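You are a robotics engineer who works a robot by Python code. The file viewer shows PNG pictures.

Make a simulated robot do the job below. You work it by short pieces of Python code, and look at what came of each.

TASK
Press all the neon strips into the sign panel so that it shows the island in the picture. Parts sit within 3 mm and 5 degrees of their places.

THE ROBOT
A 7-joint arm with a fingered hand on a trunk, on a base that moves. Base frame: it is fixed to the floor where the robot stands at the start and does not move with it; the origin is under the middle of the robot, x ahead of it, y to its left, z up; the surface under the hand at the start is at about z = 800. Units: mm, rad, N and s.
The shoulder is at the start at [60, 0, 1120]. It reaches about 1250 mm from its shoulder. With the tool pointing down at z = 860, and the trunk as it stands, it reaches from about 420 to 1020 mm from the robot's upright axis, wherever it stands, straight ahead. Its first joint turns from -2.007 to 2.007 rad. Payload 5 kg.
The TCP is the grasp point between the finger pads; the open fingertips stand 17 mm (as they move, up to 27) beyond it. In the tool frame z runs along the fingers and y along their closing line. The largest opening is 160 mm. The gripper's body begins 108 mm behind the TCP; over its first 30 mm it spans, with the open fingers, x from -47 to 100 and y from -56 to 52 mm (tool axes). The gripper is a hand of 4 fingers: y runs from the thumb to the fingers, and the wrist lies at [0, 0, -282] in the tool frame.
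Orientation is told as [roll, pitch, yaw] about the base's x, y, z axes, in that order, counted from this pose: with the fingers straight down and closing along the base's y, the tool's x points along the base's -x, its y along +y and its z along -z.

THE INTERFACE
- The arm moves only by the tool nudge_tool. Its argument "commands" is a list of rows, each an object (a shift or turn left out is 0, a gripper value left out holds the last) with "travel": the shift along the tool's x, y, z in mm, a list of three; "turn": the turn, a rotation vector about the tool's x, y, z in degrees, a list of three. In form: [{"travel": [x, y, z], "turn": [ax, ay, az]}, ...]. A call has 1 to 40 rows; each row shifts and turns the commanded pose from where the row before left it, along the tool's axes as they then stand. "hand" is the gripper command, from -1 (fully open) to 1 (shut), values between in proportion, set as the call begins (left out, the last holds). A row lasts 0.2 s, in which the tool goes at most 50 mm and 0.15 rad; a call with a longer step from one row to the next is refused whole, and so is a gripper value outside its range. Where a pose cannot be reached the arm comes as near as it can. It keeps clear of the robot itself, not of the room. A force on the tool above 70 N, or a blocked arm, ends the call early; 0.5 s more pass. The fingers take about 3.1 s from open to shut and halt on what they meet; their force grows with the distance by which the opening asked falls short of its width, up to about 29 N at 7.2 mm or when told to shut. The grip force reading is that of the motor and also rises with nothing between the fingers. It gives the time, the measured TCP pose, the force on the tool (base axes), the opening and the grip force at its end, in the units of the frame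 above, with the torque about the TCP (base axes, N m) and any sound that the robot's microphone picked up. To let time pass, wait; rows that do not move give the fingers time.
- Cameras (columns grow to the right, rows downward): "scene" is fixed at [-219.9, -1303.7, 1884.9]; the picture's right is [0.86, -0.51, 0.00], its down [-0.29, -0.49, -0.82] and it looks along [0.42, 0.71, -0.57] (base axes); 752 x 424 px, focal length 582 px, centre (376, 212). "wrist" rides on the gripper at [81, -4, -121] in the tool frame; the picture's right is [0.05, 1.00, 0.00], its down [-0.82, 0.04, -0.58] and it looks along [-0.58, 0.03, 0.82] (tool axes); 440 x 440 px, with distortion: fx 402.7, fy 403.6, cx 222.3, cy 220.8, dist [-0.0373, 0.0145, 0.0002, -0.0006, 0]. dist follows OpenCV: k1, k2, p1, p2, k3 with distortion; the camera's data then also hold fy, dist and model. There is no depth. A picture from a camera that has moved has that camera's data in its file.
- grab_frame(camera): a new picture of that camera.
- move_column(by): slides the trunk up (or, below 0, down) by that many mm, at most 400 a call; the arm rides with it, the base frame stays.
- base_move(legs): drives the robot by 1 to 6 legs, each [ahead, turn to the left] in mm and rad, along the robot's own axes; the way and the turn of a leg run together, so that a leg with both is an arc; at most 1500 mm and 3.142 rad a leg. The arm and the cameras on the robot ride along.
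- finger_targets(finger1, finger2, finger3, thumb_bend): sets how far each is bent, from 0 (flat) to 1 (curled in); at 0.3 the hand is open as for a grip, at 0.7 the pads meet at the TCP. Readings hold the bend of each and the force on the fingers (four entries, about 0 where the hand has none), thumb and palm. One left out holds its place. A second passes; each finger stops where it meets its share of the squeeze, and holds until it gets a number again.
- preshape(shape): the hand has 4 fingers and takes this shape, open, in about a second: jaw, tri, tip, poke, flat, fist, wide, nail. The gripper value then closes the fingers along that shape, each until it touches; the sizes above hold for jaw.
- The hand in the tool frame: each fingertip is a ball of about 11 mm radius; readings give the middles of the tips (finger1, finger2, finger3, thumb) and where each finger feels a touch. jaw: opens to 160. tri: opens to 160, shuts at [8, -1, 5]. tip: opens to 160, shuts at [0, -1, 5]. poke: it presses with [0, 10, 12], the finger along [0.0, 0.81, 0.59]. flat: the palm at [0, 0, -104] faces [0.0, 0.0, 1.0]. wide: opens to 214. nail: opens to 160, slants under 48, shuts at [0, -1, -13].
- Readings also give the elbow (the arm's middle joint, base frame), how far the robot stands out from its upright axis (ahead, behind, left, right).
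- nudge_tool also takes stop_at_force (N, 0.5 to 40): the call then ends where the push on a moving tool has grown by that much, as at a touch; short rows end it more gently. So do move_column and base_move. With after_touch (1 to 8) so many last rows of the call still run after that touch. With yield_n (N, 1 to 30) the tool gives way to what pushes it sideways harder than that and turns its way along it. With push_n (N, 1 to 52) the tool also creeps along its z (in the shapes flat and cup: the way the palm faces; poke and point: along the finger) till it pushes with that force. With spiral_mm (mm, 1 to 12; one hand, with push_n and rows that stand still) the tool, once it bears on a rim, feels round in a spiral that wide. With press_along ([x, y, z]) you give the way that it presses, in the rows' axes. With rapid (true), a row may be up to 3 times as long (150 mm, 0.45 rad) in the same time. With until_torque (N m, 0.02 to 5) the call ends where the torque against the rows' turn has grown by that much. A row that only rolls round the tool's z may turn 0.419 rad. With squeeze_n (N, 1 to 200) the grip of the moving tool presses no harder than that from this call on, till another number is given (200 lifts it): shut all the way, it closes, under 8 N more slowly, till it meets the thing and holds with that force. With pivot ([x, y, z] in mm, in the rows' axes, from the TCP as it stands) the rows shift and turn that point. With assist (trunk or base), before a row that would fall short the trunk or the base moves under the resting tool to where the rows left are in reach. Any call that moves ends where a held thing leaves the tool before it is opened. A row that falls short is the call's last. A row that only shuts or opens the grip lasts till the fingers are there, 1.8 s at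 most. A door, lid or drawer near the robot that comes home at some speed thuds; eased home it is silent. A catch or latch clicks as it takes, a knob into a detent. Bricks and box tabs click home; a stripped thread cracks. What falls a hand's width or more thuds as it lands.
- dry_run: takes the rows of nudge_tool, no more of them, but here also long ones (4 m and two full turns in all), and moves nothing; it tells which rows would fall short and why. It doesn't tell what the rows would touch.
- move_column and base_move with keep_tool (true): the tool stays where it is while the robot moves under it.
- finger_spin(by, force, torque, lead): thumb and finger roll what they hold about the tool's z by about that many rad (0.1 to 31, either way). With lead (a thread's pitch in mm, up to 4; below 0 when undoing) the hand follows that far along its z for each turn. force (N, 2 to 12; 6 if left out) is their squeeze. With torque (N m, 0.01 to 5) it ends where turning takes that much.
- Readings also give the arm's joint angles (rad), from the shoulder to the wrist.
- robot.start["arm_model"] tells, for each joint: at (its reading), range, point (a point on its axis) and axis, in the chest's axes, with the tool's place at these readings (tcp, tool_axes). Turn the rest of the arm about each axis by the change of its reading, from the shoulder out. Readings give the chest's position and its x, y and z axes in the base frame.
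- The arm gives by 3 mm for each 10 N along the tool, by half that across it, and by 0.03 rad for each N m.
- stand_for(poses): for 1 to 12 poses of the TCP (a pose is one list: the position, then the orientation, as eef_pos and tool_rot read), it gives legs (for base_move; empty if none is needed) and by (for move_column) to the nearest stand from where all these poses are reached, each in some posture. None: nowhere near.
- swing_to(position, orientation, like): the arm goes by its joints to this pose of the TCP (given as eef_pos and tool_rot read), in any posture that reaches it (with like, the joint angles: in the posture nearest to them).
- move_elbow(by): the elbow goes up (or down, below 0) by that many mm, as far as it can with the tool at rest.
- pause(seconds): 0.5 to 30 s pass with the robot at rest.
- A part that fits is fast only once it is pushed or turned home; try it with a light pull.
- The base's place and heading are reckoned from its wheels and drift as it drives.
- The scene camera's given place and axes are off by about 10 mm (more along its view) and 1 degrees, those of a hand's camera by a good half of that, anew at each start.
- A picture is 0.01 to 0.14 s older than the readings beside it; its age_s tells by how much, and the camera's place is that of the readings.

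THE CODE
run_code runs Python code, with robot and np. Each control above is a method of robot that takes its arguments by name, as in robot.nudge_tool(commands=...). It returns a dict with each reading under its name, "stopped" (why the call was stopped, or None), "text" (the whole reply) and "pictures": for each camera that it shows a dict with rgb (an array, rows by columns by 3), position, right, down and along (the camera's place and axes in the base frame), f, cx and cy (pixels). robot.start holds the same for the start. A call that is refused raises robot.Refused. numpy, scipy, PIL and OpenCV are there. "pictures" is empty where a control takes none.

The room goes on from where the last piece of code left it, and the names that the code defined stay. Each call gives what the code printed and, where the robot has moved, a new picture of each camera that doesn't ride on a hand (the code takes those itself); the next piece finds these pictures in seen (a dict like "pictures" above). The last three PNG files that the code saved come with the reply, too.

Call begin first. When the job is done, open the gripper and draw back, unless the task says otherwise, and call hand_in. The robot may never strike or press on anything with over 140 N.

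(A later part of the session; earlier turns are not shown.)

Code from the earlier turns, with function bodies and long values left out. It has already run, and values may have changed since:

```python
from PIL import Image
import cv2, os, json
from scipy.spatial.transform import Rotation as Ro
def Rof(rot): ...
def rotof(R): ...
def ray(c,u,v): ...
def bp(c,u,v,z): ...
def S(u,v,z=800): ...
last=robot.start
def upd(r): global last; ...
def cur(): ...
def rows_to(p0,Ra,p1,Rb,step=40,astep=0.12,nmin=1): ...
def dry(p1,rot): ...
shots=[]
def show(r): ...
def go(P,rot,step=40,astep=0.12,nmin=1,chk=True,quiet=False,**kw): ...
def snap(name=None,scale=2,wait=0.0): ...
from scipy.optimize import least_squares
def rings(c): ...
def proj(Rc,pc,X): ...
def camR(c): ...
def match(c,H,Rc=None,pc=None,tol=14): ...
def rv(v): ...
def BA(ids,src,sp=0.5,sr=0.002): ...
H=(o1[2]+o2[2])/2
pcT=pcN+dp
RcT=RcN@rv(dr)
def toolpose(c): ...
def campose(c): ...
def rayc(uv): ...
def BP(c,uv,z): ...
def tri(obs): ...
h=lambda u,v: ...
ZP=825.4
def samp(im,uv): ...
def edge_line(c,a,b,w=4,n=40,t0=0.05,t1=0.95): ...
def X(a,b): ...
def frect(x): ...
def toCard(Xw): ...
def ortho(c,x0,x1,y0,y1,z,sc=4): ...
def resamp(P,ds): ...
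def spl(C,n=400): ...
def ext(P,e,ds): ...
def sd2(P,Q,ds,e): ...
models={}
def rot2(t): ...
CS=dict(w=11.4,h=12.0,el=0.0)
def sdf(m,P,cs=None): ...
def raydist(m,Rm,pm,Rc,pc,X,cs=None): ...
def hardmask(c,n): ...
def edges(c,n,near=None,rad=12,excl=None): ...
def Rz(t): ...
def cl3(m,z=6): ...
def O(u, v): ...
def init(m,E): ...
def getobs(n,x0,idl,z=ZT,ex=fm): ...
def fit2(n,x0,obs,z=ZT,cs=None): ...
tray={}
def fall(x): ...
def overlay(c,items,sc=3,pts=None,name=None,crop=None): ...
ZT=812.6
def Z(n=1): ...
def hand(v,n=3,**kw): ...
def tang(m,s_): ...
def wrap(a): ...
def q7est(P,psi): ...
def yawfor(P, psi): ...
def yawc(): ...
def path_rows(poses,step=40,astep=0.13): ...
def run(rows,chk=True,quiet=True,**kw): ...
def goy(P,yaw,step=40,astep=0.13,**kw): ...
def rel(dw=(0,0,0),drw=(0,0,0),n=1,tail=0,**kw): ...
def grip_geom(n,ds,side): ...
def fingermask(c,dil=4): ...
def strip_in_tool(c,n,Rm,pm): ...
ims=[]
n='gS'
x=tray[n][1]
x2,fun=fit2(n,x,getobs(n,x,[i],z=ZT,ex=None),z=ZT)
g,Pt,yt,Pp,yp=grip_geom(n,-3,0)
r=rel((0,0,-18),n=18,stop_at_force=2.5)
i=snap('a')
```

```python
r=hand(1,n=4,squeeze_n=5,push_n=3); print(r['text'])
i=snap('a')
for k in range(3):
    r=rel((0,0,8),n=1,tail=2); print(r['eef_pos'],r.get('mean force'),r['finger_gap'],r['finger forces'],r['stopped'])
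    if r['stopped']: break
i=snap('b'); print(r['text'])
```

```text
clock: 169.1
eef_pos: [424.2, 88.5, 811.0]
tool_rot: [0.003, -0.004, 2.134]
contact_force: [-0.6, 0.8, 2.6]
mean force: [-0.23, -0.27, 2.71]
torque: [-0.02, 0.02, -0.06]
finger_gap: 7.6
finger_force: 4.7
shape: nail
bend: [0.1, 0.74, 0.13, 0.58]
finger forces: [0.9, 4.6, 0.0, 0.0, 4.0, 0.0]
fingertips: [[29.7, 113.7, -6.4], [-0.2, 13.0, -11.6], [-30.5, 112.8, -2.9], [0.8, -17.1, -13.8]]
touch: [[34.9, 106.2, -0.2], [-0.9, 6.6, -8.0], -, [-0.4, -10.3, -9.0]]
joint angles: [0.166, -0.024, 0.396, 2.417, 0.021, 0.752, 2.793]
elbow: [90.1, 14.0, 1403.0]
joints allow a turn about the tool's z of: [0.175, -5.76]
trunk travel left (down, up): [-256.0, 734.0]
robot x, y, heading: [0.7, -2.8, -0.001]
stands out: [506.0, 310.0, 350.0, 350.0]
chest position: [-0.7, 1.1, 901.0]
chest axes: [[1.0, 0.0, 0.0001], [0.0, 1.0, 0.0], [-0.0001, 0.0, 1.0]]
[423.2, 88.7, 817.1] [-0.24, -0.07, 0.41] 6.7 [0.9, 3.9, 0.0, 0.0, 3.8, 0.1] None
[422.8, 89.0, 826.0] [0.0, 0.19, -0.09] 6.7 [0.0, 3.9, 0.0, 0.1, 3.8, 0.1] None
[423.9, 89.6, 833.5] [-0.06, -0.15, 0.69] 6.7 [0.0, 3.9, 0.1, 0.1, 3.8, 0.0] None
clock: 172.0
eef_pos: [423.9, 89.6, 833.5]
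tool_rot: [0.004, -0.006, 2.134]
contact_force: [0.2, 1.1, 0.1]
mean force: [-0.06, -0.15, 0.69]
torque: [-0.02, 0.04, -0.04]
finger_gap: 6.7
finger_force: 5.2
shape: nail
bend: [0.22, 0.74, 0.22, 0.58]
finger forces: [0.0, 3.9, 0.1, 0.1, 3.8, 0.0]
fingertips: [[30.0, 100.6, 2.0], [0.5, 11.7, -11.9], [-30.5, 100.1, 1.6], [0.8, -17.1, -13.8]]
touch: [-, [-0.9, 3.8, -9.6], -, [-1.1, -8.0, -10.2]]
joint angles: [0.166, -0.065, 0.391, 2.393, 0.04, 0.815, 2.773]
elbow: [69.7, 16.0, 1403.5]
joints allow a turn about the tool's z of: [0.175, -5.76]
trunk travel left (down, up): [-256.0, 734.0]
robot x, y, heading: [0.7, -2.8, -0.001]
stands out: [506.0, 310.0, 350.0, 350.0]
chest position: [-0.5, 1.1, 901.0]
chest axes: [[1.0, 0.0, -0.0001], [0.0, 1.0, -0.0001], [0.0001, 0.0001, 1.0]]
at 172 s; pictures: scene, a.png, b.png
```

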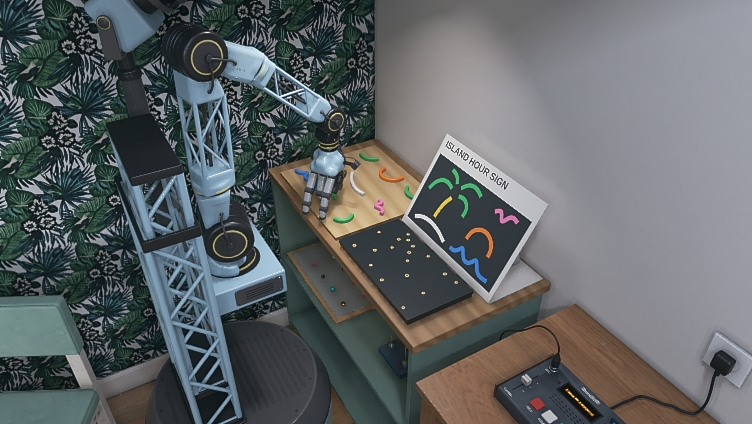

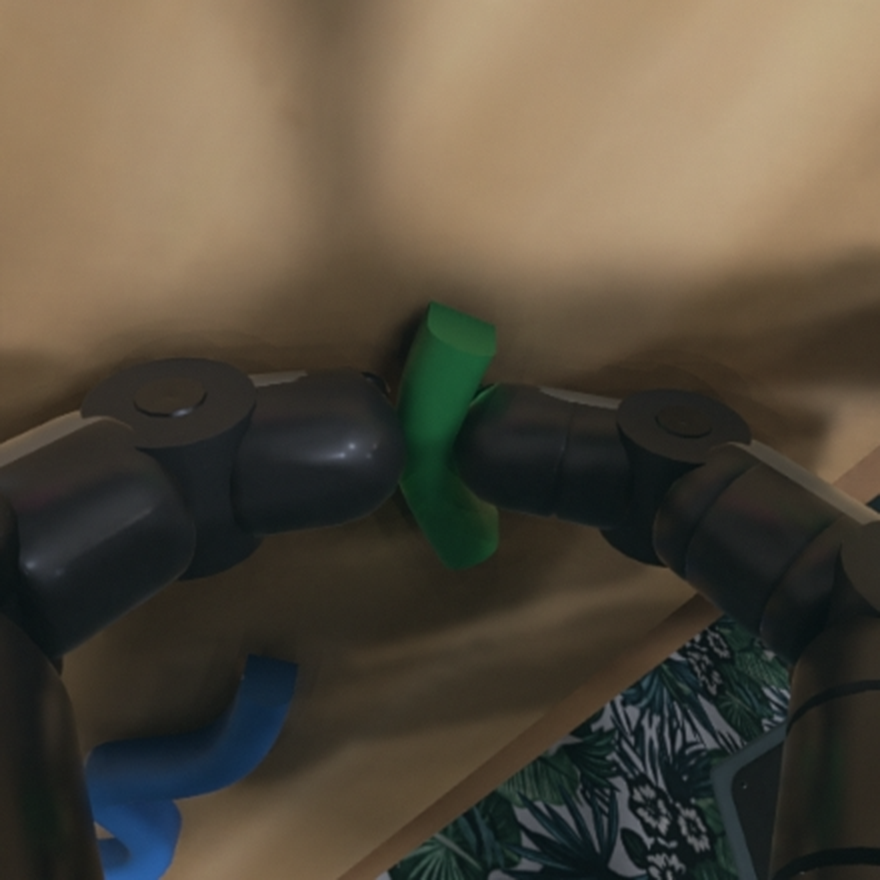

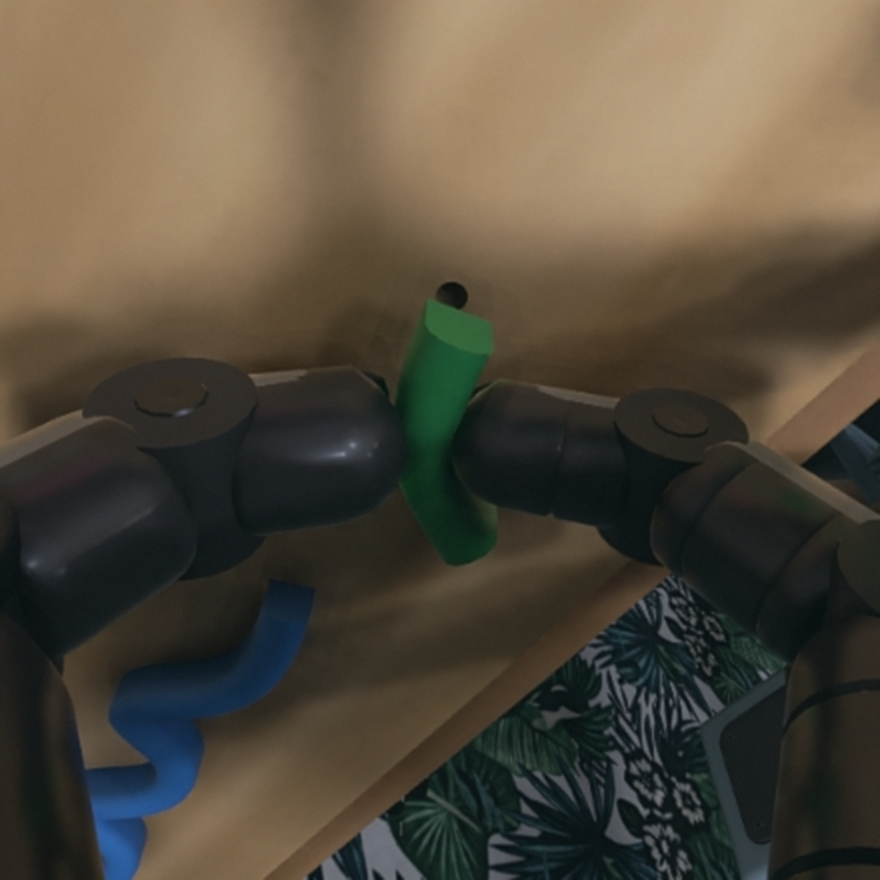

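```python
def pinchmask(c,pad=1.0):
    m=np.zeros((440,440),np.uint8); T=np.array(c['tips'])
    for k,r_,sg in ((1,10.5,1),(3,12.5,-1)):
        for t in np.linspace(0,1,12):
            P=T[k]+t*np.array([0,sg*45,-32]); u=proj(RcT,pcT,P)[0]; zc=((P-pcT)@RcT)[2]
            cv2.circle(m,(int(round(u[0])),int(round(u[1]))),int(round((r_+pad+3*t)*403/zc)),1,-1)
    return m>0
def fit6(c,n,Rm,pm,pri=None,sig=(3,3,1.5,0.08,0.08,0.15),name=None,cs=None,Q=None,verbose=True):
    # pose of the strip in the tool frame; turn is about the TCP
    m=models[n]; Rp,pp=pri if pri else (Rm,pm); sig=np.array(sig)
    if Q is None: Q=edges(c,n,proj(RcT,pcT,cl3(m,8)@Rm.T+pm),excl=pinchmask(c))
    X=rayc(Q); piv=np.array([0,0,-8.])
    def pose(x): R=rv(x[3:]); return R@Rp,R@(pp-piv)+piv+x[:3]
    def f(x,X,lo=True):
        R,p=pose(x); r_=raydist(m,R,p,RcT,pcT,X,cs)/0.15
        return np.r_[np.sign(r_)*np.sqrt(np.log1p(r_**2/4)*4)*0.5,x/sig] if lo else r_*0.15
    dR=Rm@Rp.T; x=np.r_[pm-piv-dR@(pp-piv),Ro.from_matrix(dR).as_rotvec()]
    so=least_squares(lambda x:np.r_[raydist(m,*pose(x),RcT,pcT,X,cs)/0.5,x/sig],x,loss='soft_l1',x_scale=[1,1,1,.03,.03,.03],max_nfev=20)
    so=least_squares(f,so.x,args=(X,),x_scale=[1,1,1,.03,.03,.03],max_nfev=30)
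    R,p=pose(so.x); res=f(so.x,X,False); sd=np.sqrt(np.diag(np.linalg.inv(so.jac.T@so.jac)))
    up=R[:,2]
    if verbose: print(n,'N',len(X),'med',np.median(np.abs(res)).round(2),'d',so.x[:3].round(2),np.degrees(so.x[3:]).round(1),'sd',sd[:3].round(2),np.degrees(sd[3:]).round(1),'up',up.round(3),'pins',(np.c_[m['pins'],[0,0]]@R.T+p).round(1).tolist())
    if name:
        cc=dict(c); cc['Rc']=RcT; cc['pc']=pcT; overlay(cc,[(n,R,p)],pts=[Q],name=name,sc=3)
    return R,p
x=tray[n][1]; c0=shots[-2]; c1=shots[-1]
Rs,ps=strip_in_tool(c0,n,Rz(x[2]),np.r_[x[:2],ZT])
Rs0,ps0=fit6(c0,n,Rs,ps,sig=(3,3,0.5,0.01,0.01,0.15))
Rs0b,ps0b=fit6(c0,n,Rs0,ps0)
Rs1,ps1=fit6(c1,n,Rs0,ps0,name='a')
# tray hole
print(BP(c1,[h(452,296)],812.3), x[:2]+models[n]['pins']@rot2(x[2]).T)
```

```text
gS N 94 med 0.36 d [-0. -0.  0.] [ 0. -0.  0.] sd [0.28 0.1  0.37] [0.5 0.4 0.3] up [-0.005  0.004 -1.   ] pins [[10.5, 0.4, -1.7], [-16.3, 3.0, -1.5]]
gS N 94 med 0.36 d [-0. -0.  0.] [ 0. -0.  0.] sd [0.54 0.12 0.78] [1.5 1.1 0.4] up [-0.005  0.004 -1.   ] pins [[10.5, 0.4, -1.7], [-16.3, 3.0, -1.5]]
gS N 92 med 0.6 d [-0. -0.  0.] [ 0. -0.  0.] sd [0.62 0.13 1.05] [2.2 1.6 0.6] up [-0.005  0.004 -1.   ] pins [[10.5, 0.4, -1.7], [-16.3, 3.0, -1.5]]
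[[428.26169659  78.40004049 812.3       ]] [[429.43611615  79.50112398]
 [412.91944095 100.78289204]]
at 172 s; pictures: a.png
```

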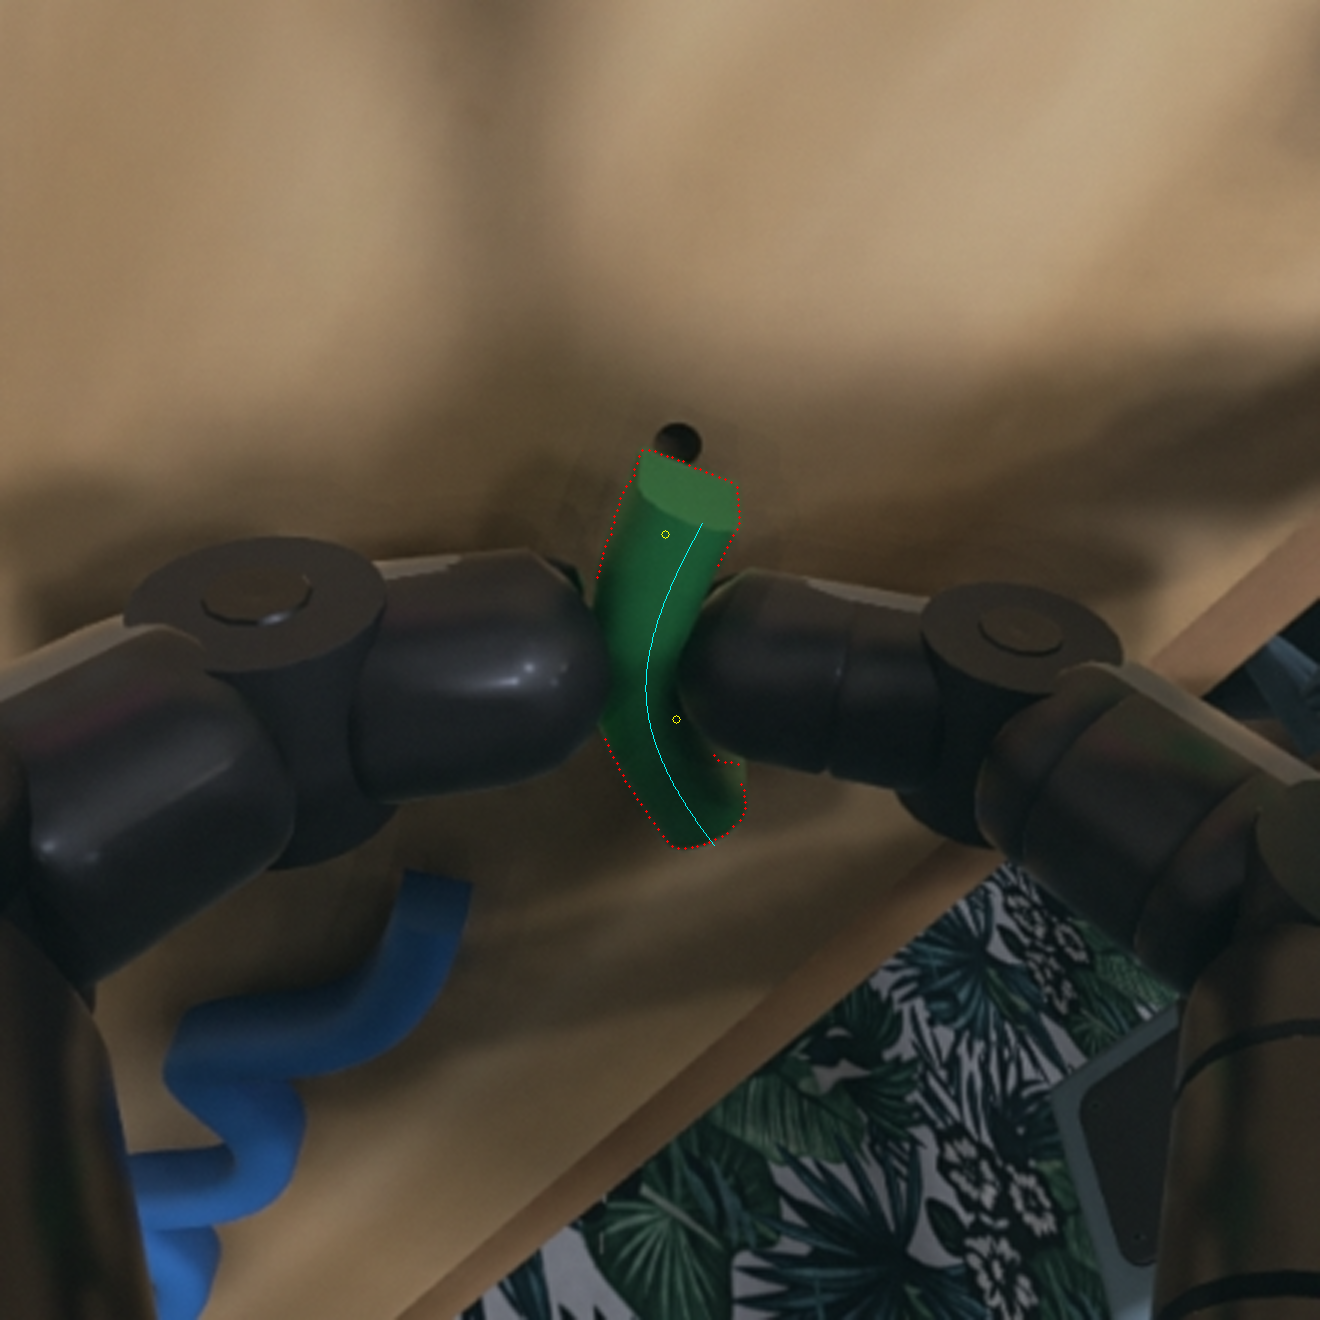

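```python
def GN(f,x,sig,steps,scales=(1.0,0.6,0.4,0.25,0.25,0.2,0.2,0.2),noise=0.3):
    x=np.array(x,float); sig=np.array(sig,float); steps=np.array(steps,float)
    for c_ in scales:
        r_=f(x); J=np.array([(f(x+np.eye(len(x))[k]*steps[k])-f(x-np.eye(len(x))[k]*steps[k]))/(2*steps[k]) for k in range(len(x))]).T
        w=1/(1+(r_/c_)**2)/noise**2
        A=J.T@(J*w[:,None])+np.diag(1/sig**2); b=J.T@(w*r_)+x/sig**2
        x=x-np.linalg.solve(A,b)
    return x,f(x),np.sqrt(np.diag(np.linalg.inv(A)))
def fit6(c,n,Rm,pm,pri=None,sig=(3,3,1.5,0.08,0.08,0.15),name=None,cs=None,Q=None,verbose=True,excl=None):
    m=models[n]; Rp,pp=pri if pri else (Rm,pm)
    if Q is None: Q=edges(c,n,proj(RcT,pcT,cl3(m,8)@Rm.T+pm),excl=pinchmask(c) if excl is None else excl)
    X=rayc(Q); piv=np.array([0,0,-8.])
    def pose(x): R=rv(x[3:]); return R@Rp,R@(pp-piv)+piv+x[:3]
    dR=Rm@Rp.T; x=np.r_[pm-piv-dR@(pp-piv),Ro.from_matrix(dR).as_rotvec()]
    x,res,sd=GN(lambda x:raydist(m,*pose(x),RcT,pcT,X,cs),x,sig,[.15,.15,.15,.006,.006,.006],scales=(2,1.5,1.0,0.6,0.4,0.3,0.25,0.2,0.2,0.2))
    R,p=pose(x); up=R[:,2]
    if verbose: print(n,'N',len(X),'med',np.median(np.abs(res)).round(2),'d',x[:3].round(2),np.degrees(x[3:]).round(1),'sd',sd[:3].round(2),np.degrees(sd[3:]).round(1),'up',up.round(3),'pins',(np.c_[m['pins'],[0,0]]@R.T+p).round(1).tolist())
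    if name:
        cc=dict(c); cc['Rc']=RcT; cc['pc']=pcT; drawmodel(cc,n,R,p,Q,name)
    return R,p
def drawmodel(c,n,Rm,pm,Q,name,sc=3):
    im=overlay(c,[(n,Rm,pm)],pts=[Q] if Q is not None else None,sc=sc); m=models[n]; Rc,pc=campose(c); C=m['C']; r_=CS['w']/2
    for e,t in ((C[0],C[0]-C[4]),(C[-1],C[-1]-C[-5])):
        t=t/np.linalg.norm(t); nn=np.array([-t[1],t[0]]); e=e+t*CS['el']; a=np.linspace(0,np.pi,13)
        prof=[(r_,0)]+[(r_*np.cos(b),CS['h']-r_+r_*np.sin(b)) for b in a]+[(-r_,0)]
        P=np.array([np.r_[e+nn*u,z] for u,z in prof])@Rm.T+pm
        cv2.polylines(im,[((proj(Rc,pc,P)+.5)*sc).astype(np.int32)],True,(255,255,255),1)
    Image.fromarray(im).save(name+'.png')
Rs0,ps0=fit6(c0,n,Rs,ps,sig=(3,3,0.5,0.01,0.01,0.15))
Rs0b,ps0b=fit6(c0,n,Rs0,ps0)
Rs1,ps1=fit6(c1,n,Rs0,ps0,name='a')
```

```text
gS N 94 med 0.11 d [ 0.03 -0.67 -1.13] [-0.  -0.6  1. ] sd [0.2  0.06 0.3 ] [0.5 0.4 0.2] up [ 0.005  0.004 -1.   ] pins [[10.4, -0.1, -2.7], [-16.4, 2.0, -2.8]]
gS N 94 med 0.09 d [ 0.81  0.05 -1.45] [-0.3  0.4 -0.5] sd [0.26 0.06 0.39] [1.  0.8 0.3] up [-0.002 -0.002 -1.   ] pins [[11.3, -0.1, -4.2], [-15.6, 2.2, -4.2]]
gS N 92 med 0.05 d [ 0.26 -0.19  0.32] [ 1.  -0.2 -0.6] sd [0.24 0.06 0.39] [0.9 0.7 0.2] up [ 0.009  0.022 -1.   ] pins [[10.7, -0.5, -2.3], [-16.2, 1.9, -2.5]]
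at 172 s; pictures: a.png
```

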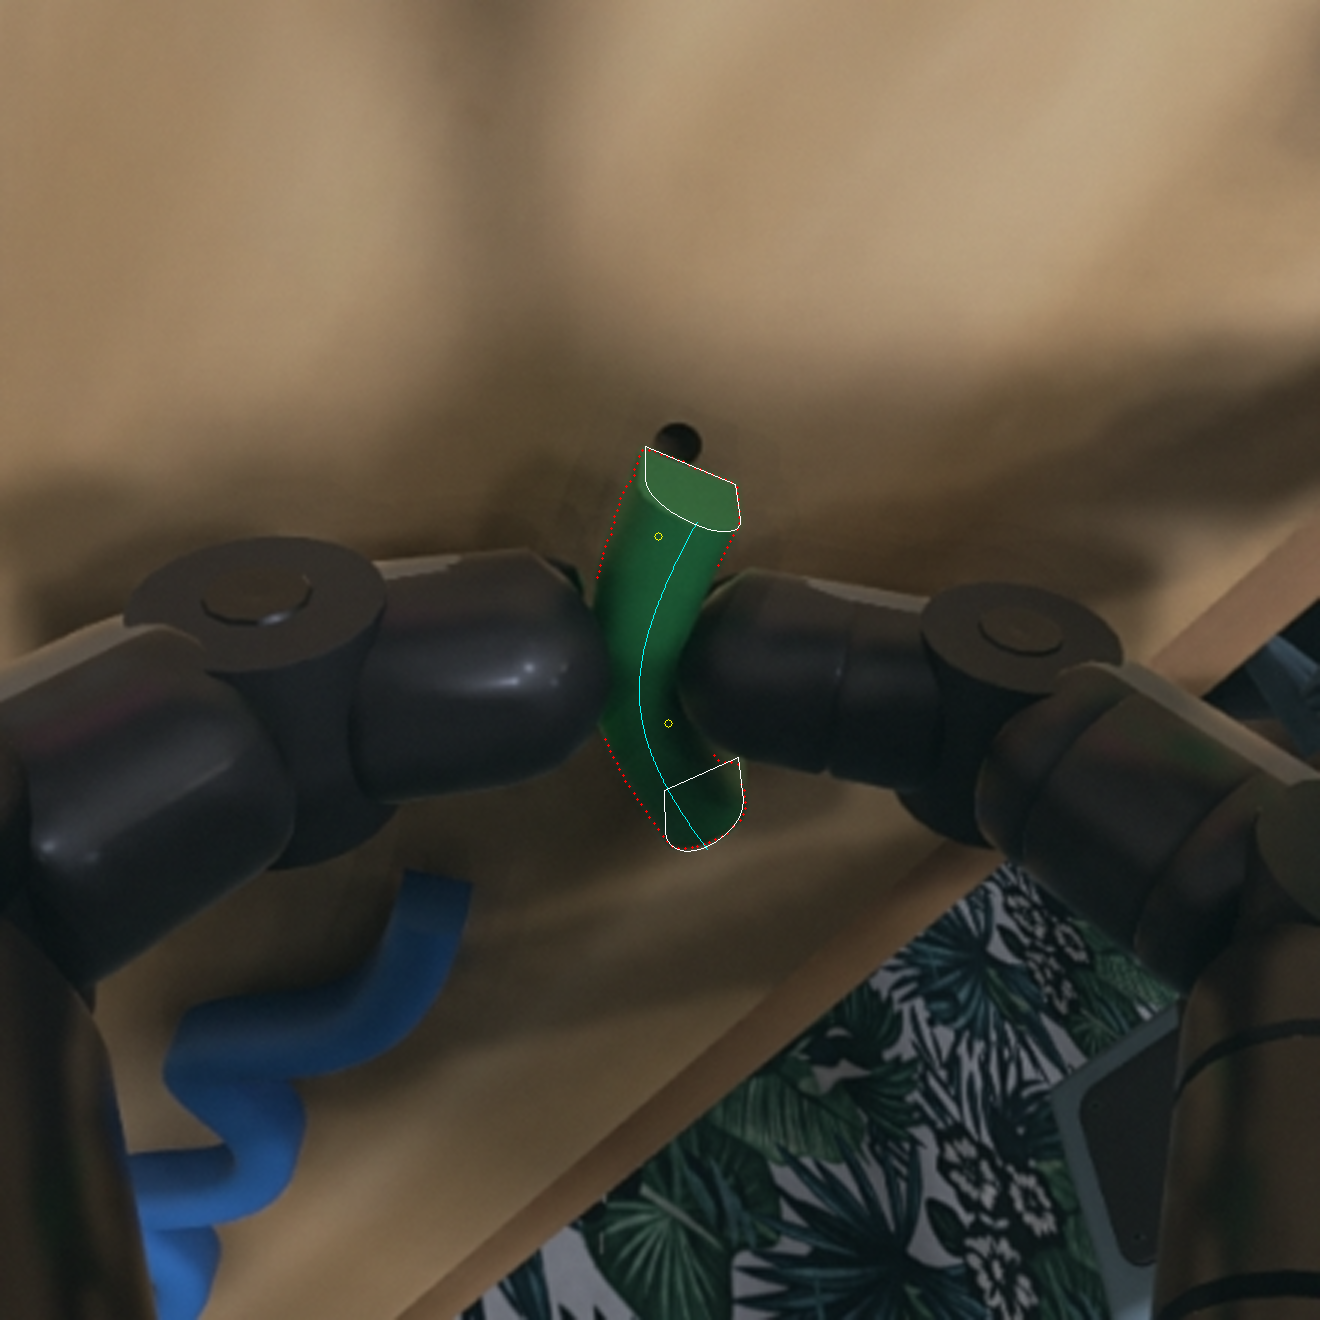

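```python
def localize(c,verbose=True):
    c.pop('Rc',None); c.pop('pc',None)
    p,R=toolpose(c); c['rings']=rings(c); mm=match(c,H,R@RcT,p+R@pcT,tol=5); c['m']=mm
    if len(mm)==0:
        print('no rings'); return p,R
    Hs=H[[a[0] for a in mm]]; uv=np.array([a[1] for a in mm])
    def pose(x): return p+x[:3],rv(x[3:])@R
    def f(x):
        p1,R1=pose(x); return (proj(R1@RcT,p1+R1@pcT,Hs)-uv).ravel()
    x,res,sd=GN(f,np.zeros(6),[.6,.6,.6,.0015,.0015,.002],[.1,.1,.1,.001,.001,.001],scales=(3,1,0.5,0.4),noise=0.15)
    p1,R1=pose(x); c['Rc']=R1@RcT; c['pc']=p1+R1@pcT; c['tp']=(p1,R1)
    if verbose: print('loc',[a[0] for a in mm],'rms',np.sqrt(np.mean(res**2)).round(2),'d',x[:3].round(2),(x[3:]*1000).round(1),'p',p1.round(2))
    return p1,R1
def pinsW(n,p,R,Rs,ps,dz=0):
    return (np.c_[models[n]['pins'],[dz,dz]]@Rs.T+ps)@R.T+p
def target(n,Rs,ps,hgt):
    R=Rs.T; return np.r_[models[n]['o'],ZP+hgt]-R@ps,R
def report(n,p,R,Rs,ps):
    e=pinsW(n,p,R,Rs,ps)-H[list(models[n]['holes'])]; up=R@Rs[:,2]
    print('pin base - socket',e.round(2).tolist(),'tilt deg',np.degrees(up[:2]).round(1)); return e
r=rel((0,0,66),n=3)
goy([470,-20,900],-2.5,step=25,astep=0.1); goy([470,-120,900],0.3,step=25,astep=0.1)
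P,R=target(n,Rs1,ps1,35); print(P,rotof(R))
run(path_rows([(P,Rof([0,0,rotof(R)[2]]))],step=20,astep=0.08),quiet=False); print(last['joint angles'],last['finger forces'])
i=snap(wait=0.5); c=shots[i]; p,R=localize(c); Rs2,ps2=fit6(c,n,Rs1,ps1,pri=(Rs0,ps0+[0,0,1.0]),sig=(2,2,0.5,.05,.05,.1),name='a'); report(n,p,R,Rs2,ps2);
```

```text
[ 531.0886547  -200.61093805  857.99090721] [0.02160587 0.00887866 0.92271334]
t 185.5 pos [533.7, -200.2, 857.8] rot [-0.001, 0.001, 0.918] F [-0.6, -0.3, -0.9] T [-0.03, -0.03, -0.02] gap 6.3 ff 5.1 stop None
[0.202, 0.164, -0.216, 2.068, 0.044, 0.913, -2.932] [0.0, 4.5, 0.0, 0.0, 4.4, 0.1]
loc [7, 12, 14, 11, 9] rms 0.05 d [-0.17 -0.29 -0.2 ] [-0.6 -0.5  0.7] p [ 533.55 -201.07  857.89]
gS N 93 med 0.06 d [ 0.3  -0.34 -0.6 ] [ 3.1 -1.5 -0.5] sd [0.19 0.06 0.31] [1.  0.8 0.3] up [ 0.032  0.058 -0.998] pins [[10.6, -0.9, -2.0], [-16.3, 1.5, -2.8]]
pin base - socket [[2.7, -0.53, 34.51], [2.91, -0.68, 35.2]] tilt deg [-3.9  0.7]
at 186 s; pictures: scene, a.png
```

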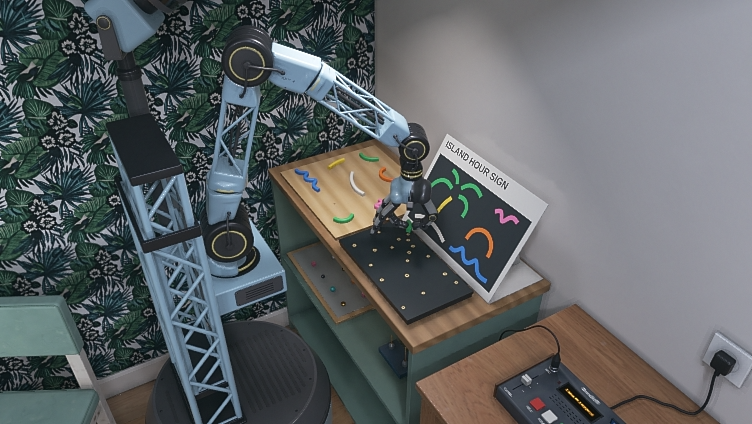

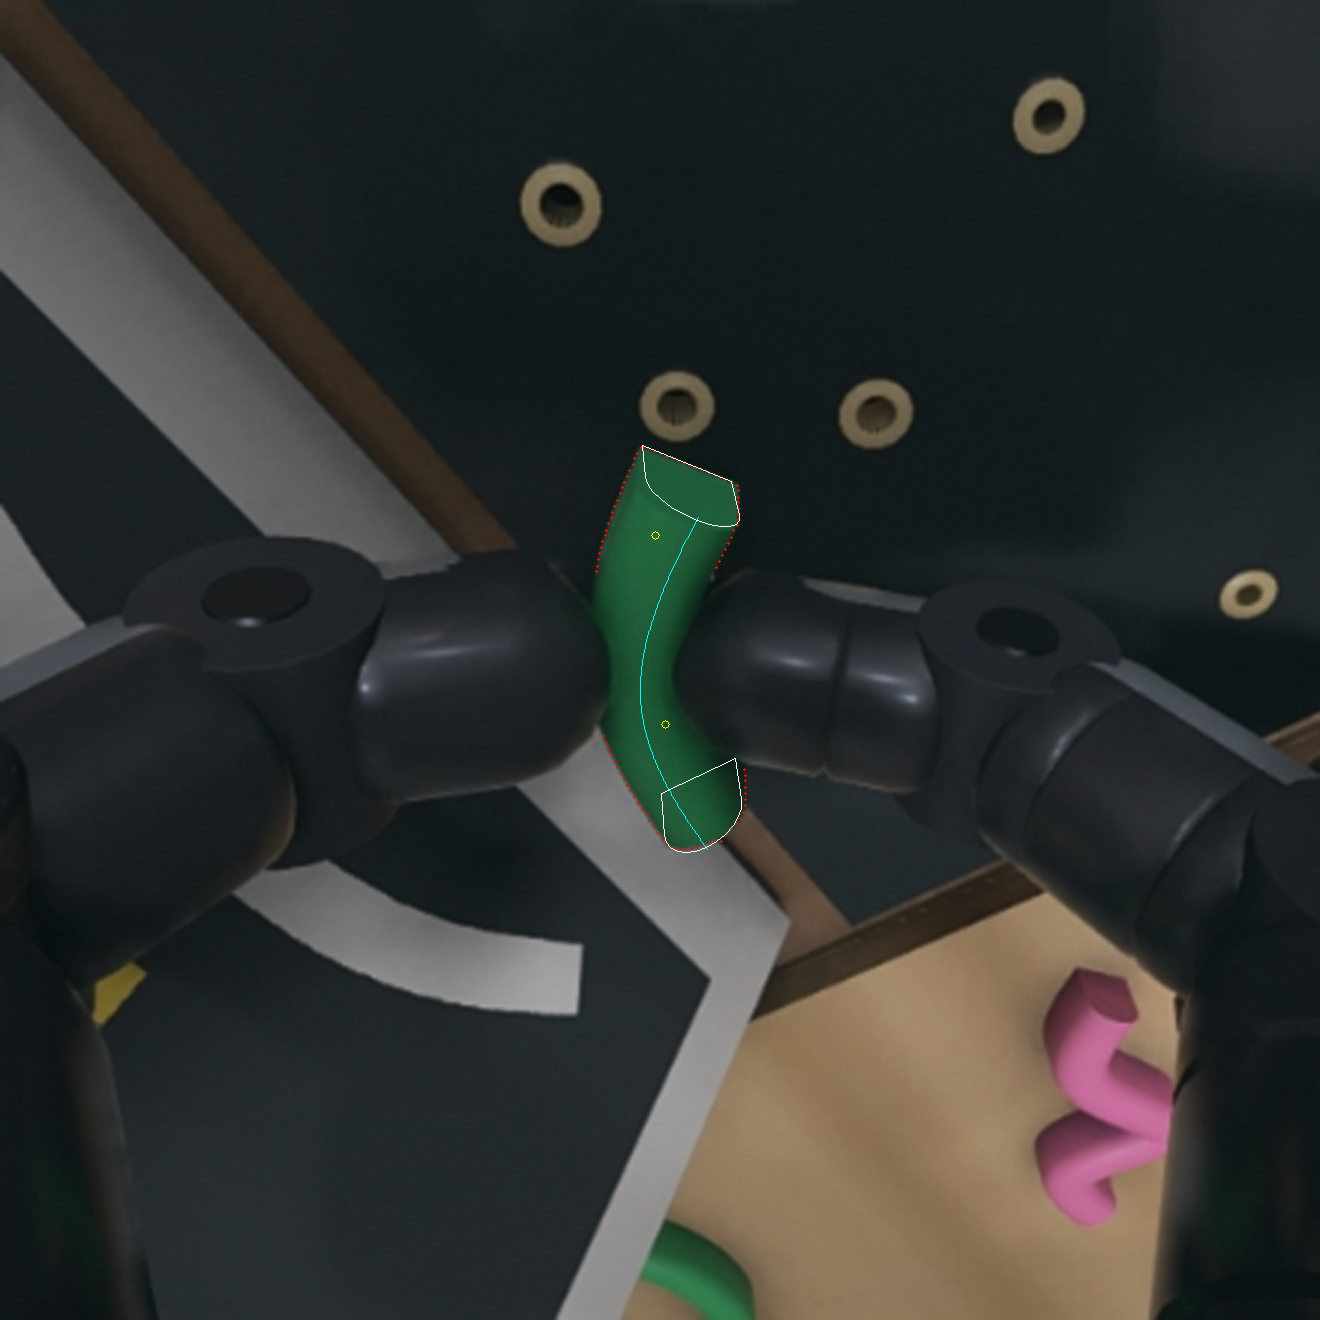

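```python
def move_by_pose(p,R,P1,R1,step=10,tail=2,**kw):
    rows=rows_to(p,R,P1,R1,step=step,astep=0.05)
    return upd(robot.nudge_tool(commands=rows+Z(tail),**kw))
def aim(n,Rs,ps,hgt,tiltfrac=1.0,PL=8.0):
    # tool pose that puts the peg tips over the sockets, base hgt above the panel
    up=Rs[:,2]; ax=np.cross(up,[0,0,-1.]); Rl=rv(ax*(1-tiltfrac))@Rs
    R=Rl.T; tips=pinsW(n,np.zeros(3),R,Rs,ps,-PL); hh=H[list(models[n]['holes'])]
    a=tips[1]-tips[0]; b=hh[1]-hh[0]; R=Rz(np.arctan2(b[1],b[0])-np.arctan2(a[1],a[0]))@R
    tips=pinsW(n,np.zeros(3),R,Rs,ps,-PL)
    return hh.mean(0)+[0,0,hgt-PL]-tips.mean(0),R
def report(n,p,R,Rs,ps,PL=8.0):
    hh=H[list(models[n]['holes'])]; e=pinsW(n,p,R,Rs,ps,-PL)-hh; b=pinsW(n,p,R,Rs,ps)-hh; up=R@Rs[:,2]
    print('  tip err',e[:,:2].round(2).tolist(),'base h',b[:,2].round(1),'tilt',np.degrees(up[:2]).round(1)); return e
pri=(Rs0,ps0+[0,0,1.0]); Rs,ps=Rs2,ps2
for hgt in (16,14):
    P1,R1=aim(n,Rs,ps,hgt,0.6); r=move_by_pose(p,R,P1,R1); print(r['eef_pos'],r.get('mean force'),r['finger forces'],r['joint angles'][6],r['stopped'])
    i=snap(); c=shots[i]; p,R=localize(c); Rs,ps=fit6(c,n,Rs,ps,pri=pri,sig=(2,2,0.5,.05,.05,.1),name='a'); report(n,p,R,Rs,ps)
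```

```text
[529.2, -199.3, 838.3] [-0.19, 0.18, -0.45] [0.0, 4.4, 0.0, 0.0, 4.4, 0.0] -2.941 None
loc [7, 12, 11] rms 0.03 d [ 0.2  -0.25  0.56] [ 0.2  0.1 -0.8] p [ 529.12 -200.08  839.2 ]
gS N 92 med 0.11 d [ 0.27 -0.39 -0.62] [ 1.9 -1.9 -0.3] sd [0.22 0.06 0.32] [0.9 0.7 0.3] up [ 0.039  0.037 -0.999] pins [[10.5, -0.8, -2.0], [-16.3, 1.5, -2.9]]
  tip err [[-1.47, 0.61], [-1.47, 0.61]] base h [15.9 16.5] tilt [-0.8 -0.9]
[530.5, -200.2, 835.6] [0.07, 0.13, -0.23] [0.0, 4.5, 0.0, 0.0, 4.4, 0.0] -2.93 None
loc [7, 12, 11] rms 0.04 d [ 0.84 -0.47  0.52] [ 0.2 -0.1  0.5] p [ 531.12 -201.6   836.85]
gS N 93 med 0.11 d [ 0.47 -0.33 -0.74] [ 2.1 -1.7 -0.6] sd [0.2  0.07 0.34] [1.1 0.8 0.3] up [ 0.036  0.04  -0.999] pins [[10.7, -0.8, -2.1], [-16.1, 1.6, -3.0]]
  tip err [[0.44, -1.18], [0.3, -1.1]] base h [13.8 14. ] tilt [-0.9 -0. ]
at 188 s; pictures: scene, a.png
```

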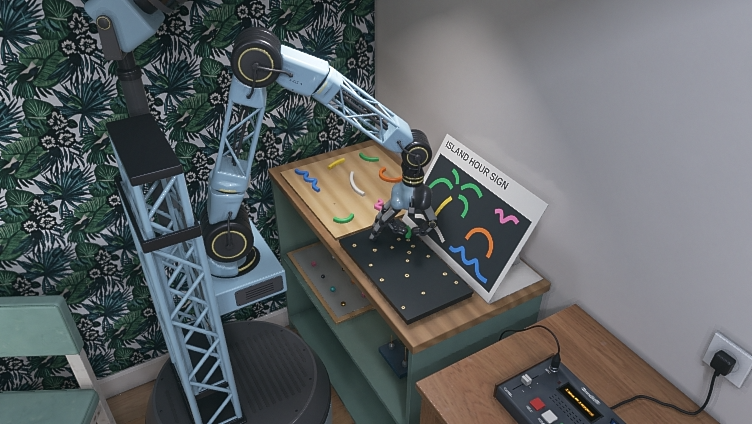

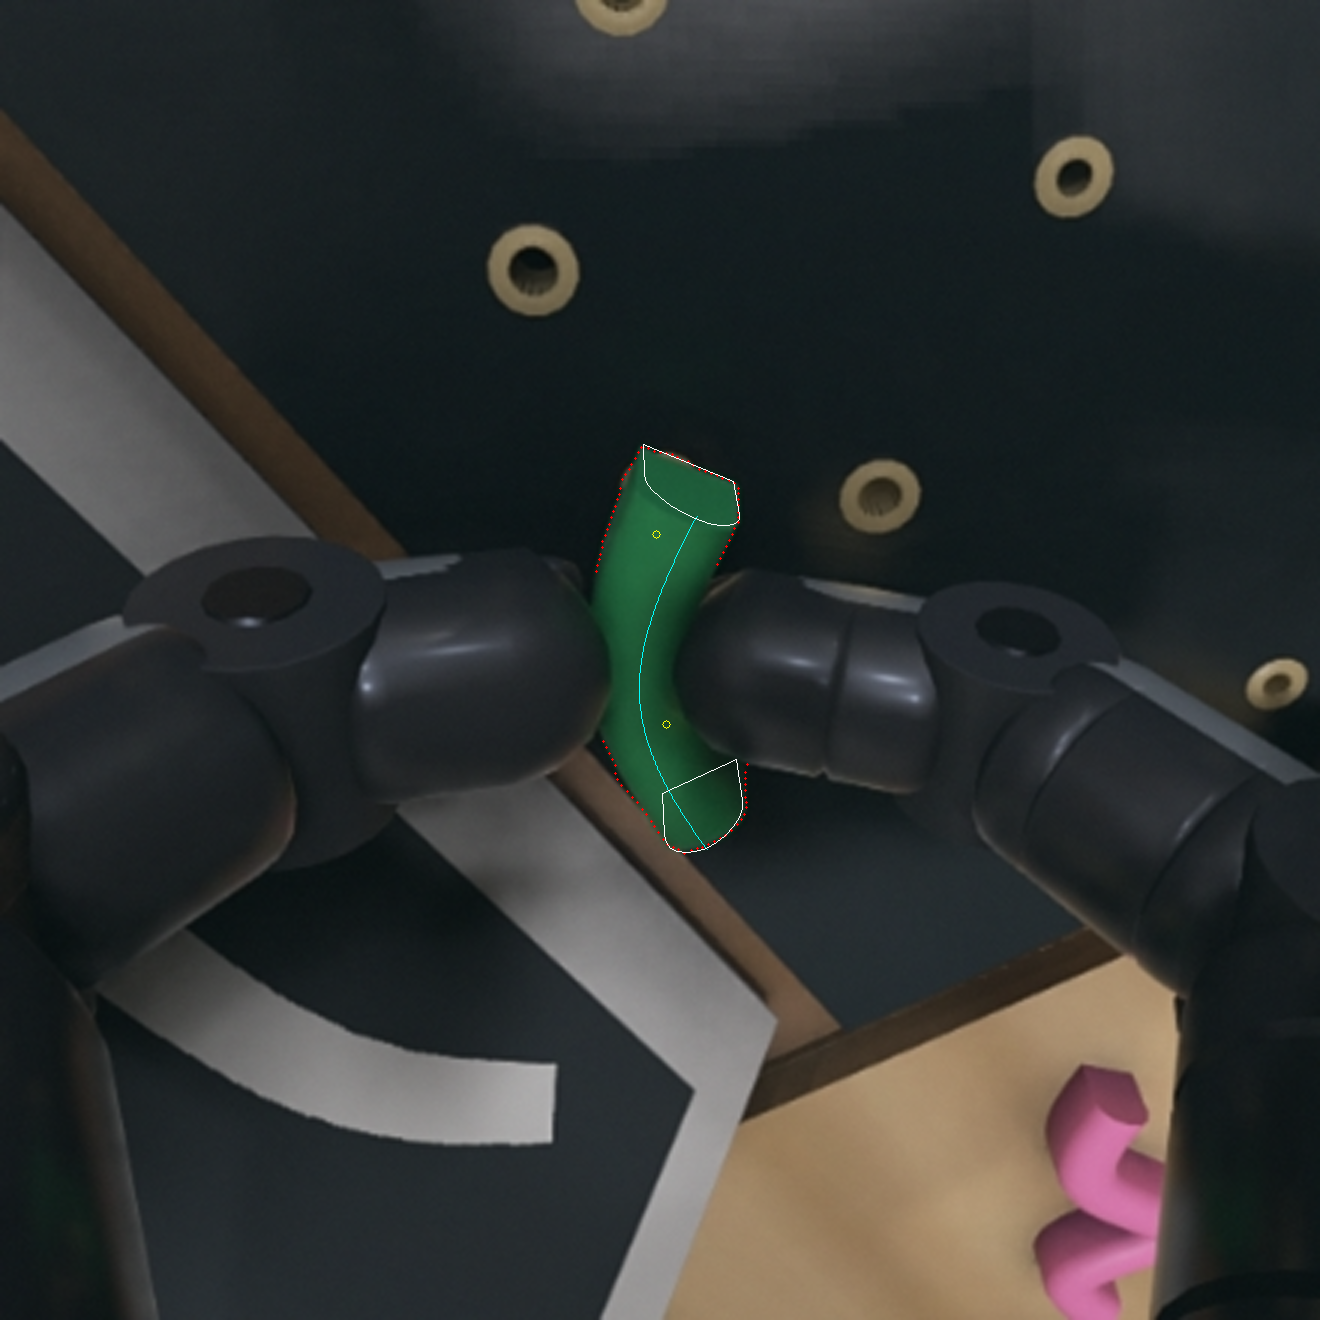

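```python
def observe(n,name=None,verbose=False):
    global p,R,Rs,ps,c
    i=snap(); c=shots[i]; p,R=localize(c,verbose=verbose); Rs,ps=fit6(c,n,Rs,ps,pri=pri,sig=(2,2,0.7,.06,.06,.1),name=name,verbose=verbose)
    hh=H[list(models[n]['holes'])]; e=pinsW(n,p,R,Rs,ps,-PLn)-hh; b=pinsW(n,p,R,Rs,ps)-hh; up=R@Rs[:,2]
    pt=np.c_[models[n]['pins'],[0,0]]@Rs.T+ps
    print('z %.1f'%p[2],'err',e[:,:2].round(1).tolist(),'h',b[:,2].round(1),'tilt',np.degrees(up[:2]).round(1),'inhand z',pt[:,2].round(1),'F',last.get('mean force'),'ff',last['finger forces'][:5],'rings',len(c['m']),last['stopped'] or '')
    return e,b[:,2]
PLn=8.0
def stepdown(n,dz,gain=0.6,name=None):
    hh=H[list(models[n]['holes'])]; e=pinsW(n,p,R,Rs,ps,-PLn)-hh
    a=hh[1]-hh[0]; b=a+e[1]-e[0]; dy=wrap(np.arctan2(a[1],a[0])-np.arctan2(b[1],b[0]))
    mid=pinsW(n,p,R,Rs,ps,-PLn).mean(0); dyy=gain*dy
    d=-gain*e.mean(0); d[2]=-dz; d=d+(Rz(dyy)-np.eye(3))@(p-mid)
    r=rel(d,(0,0,dyy),n=2,tail=4)
    return observe(n,name)
for k in range(6):
    e,b=stepdown(n,[0.5,1.5,1.5,1.5,1.5,1.5][k],name='a')
    if last['mean force'][2]>2.5: break
print(last['text'])
```

```text
z 836.7 err [[-0.0, -0.5], [-0.2, -0.4]] h [14.3 14.2] tilt [0.4 0.1] inhand z [-2.7 -3.2] F [-0.16, -0.07, -0.08] ff [0.1, 4.5, 0.0, 0.0, 4.5] rings 4 
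z 834.7 err [[0.3, 0.4], [0.2, 0.4]] h [12.5 12.3] tilt [0.6 0.1] inhand z [-3.  -3.3] F [-0.19, 0.06, 0.27] ff [0.0, 4.5, 0.2, 0.0, 4.3] rings 3 
z 833.4 err [[0.2, 0.1], [0.4, 0.0]] h [10.7 11. ] tilt [-0.6 -0.3] inhand z [-2.5 -3.4] F [0.25, 0.15, 1.59] ff [0.1, 4.5, 1.6, 0.0, 4.4] rings 3 
z 832.6 err [[0.2, 0.2], [0.2, 0.1]] h [10.1 10.3] tilt [ 0.2 -0.5] inhand z [-2.7 -3.4] F [0.58, -0.39, 2.69] ff [0.4, 4.5, 2.4, 0.1, 4.5] rings 3 
clock: 192.9
eef_pos: [530.6, -198.8, 832.4]
tool_rot: [0.031, 0.023, 0.922]
contact_force: [0.6, -1.1, 2.6]
mean force: [0.58, -0.39, 2.69]
torque: [0.24, 0.17, -0.04]
finger_gap: 6.3
finger_force: 5.0
shape: nail
bend: [0.22, 0.74, 0.22, 0.58]
finger forces: [0.4, 4.5, 2.4, 0.1, 4.5, 0.1]
fingertips: [[30.0, 100.6, 2.0], [0.5, 11.7, -11.9], [-29.7, 101.2, 1.3], [0.8, -17.1, -13.8]]
touch: [[30.4, 100.6, 12.6], [-1.2, 4.9, -8.8], [-31.0, 100.7, 11.0], [-0.8, -7.9, -10.4]]
joint angles: [0.204, 0.209, -0.211, 2.075, 0.037, 0.899, -2.927]
elbow: [199.0, -37.6, 1382.2]
joints allow a turn about the tool's z of: [4.712, 0.0]
trunk travel left (down, up): [-256.0, 734.0]
robot x, y, heading: [0.7, -2.8, -0.001]
stands out: [611.0, 310.0, 350.0, 350.0]
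chest position: [-0.6, 1.0, 901.0]
chest axes: [[1.0, 0.0, 0.0], [0.0, 1.0, 0.0], [0.0, 0.0, 1.0]]
at 193 s; pictures: scene, a.png
```

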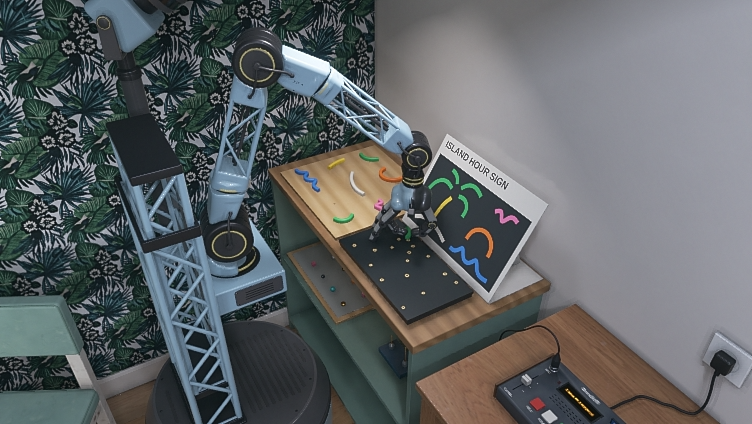

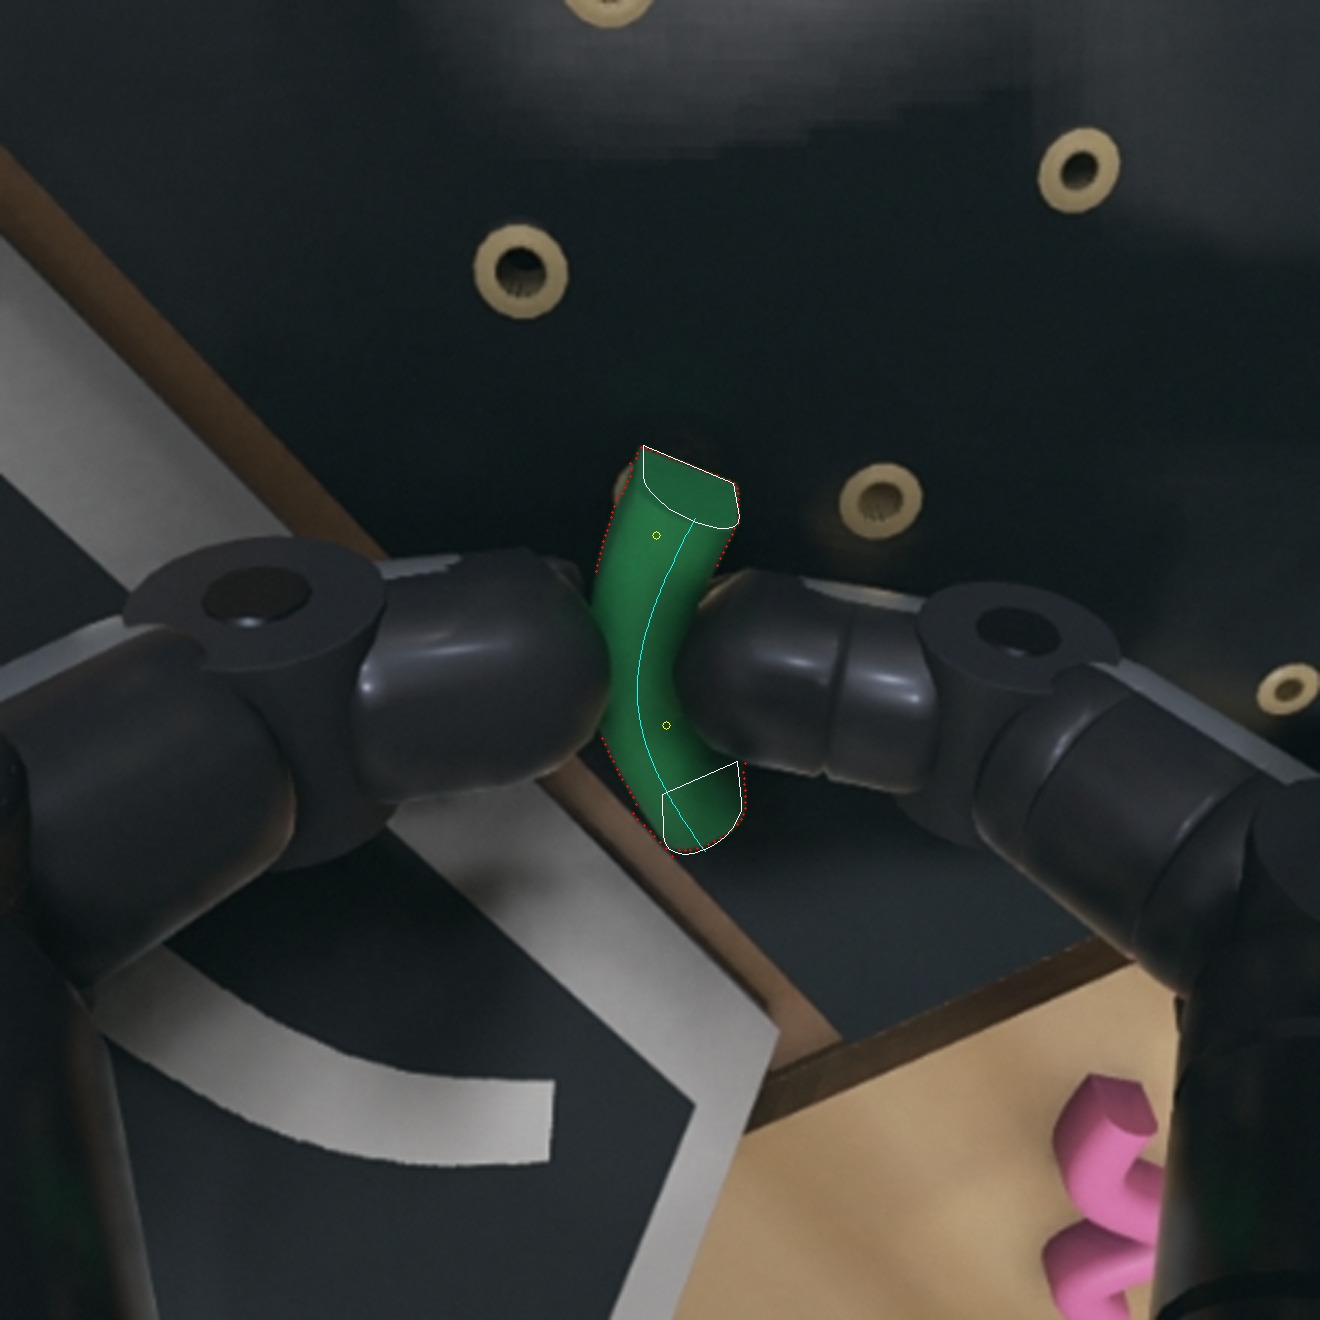

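```python
r=upd(robot.finger_targets(finger1=0.0,finger3=0.0)); print(r['text'])
r=rel(tail=4); observe(n,'a'); print(r['fingertips'],r['bend'])
```

```text
clock: 193.8
eef_pos: [530.4, -199.0, 830.9]
tool_rot: [0.023, 0.023, 0.923]
contact_force: [0.0, 0.5, -0.1]
mean force: [0.56, -0.5, 0.98]
torque: [-0.02, 0.04, -0.02]
finger_gap: 115.8
finger_force: 4.1
shape: fingers
bend: [0.15, 0.74, 0.14, 0.58]
finger forces: [0.1, 4.5, 0.1, 0.1, 4.5, 0.0]
fingertips: [[29.8, 108.9, -1.9], [0.5, 11.7, -11.9], [-29.3, 108.9, -2.3], [0.8, -17.1, -13.8]]
touch: [-, [-1.3, 4.3, -9.0], -, [-1.5, -7.3, -9.9]]
joint angles: [0.201, 0.206, -0.211, 2.08, 0.031, 0.888, -2.922]
elbow: [198.3, -37.6, 1381.2]
trunk travel left (down, up): [-256.0, 734.0]
robot x, y, heading: [0.7, -2.8, -0.001]
stands out: [611.0, 310.0, 350.0, 350.0]
chest position: [-0.6, 1.0, 901.0]
chest axes: [[1.0, 0.0, -0.0001], [0.0, 1.0, 0.0], [0.0001, 0.0, 1.0]]
z 831.9 err [[0.3, -0.0], [0.4, -0.1]] h [9.4 9.5] tilt [-0.4 -0. ] inhand z [-2.7 -3.4] F [-0.17, 0.1, -0.11] ff [0.0, 4.5, 0.0, 0.0, 4.5] rings 3 
[[30.0, 110.4, -3.8], [0.5, 11.7, -11.9], [-29.6, 111.0, -4.7], [0.8, -17.1, -13.8]] [0.14, 0.74, 0.13, 0.58]
at 195 s; pictures: scene, a.png
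```

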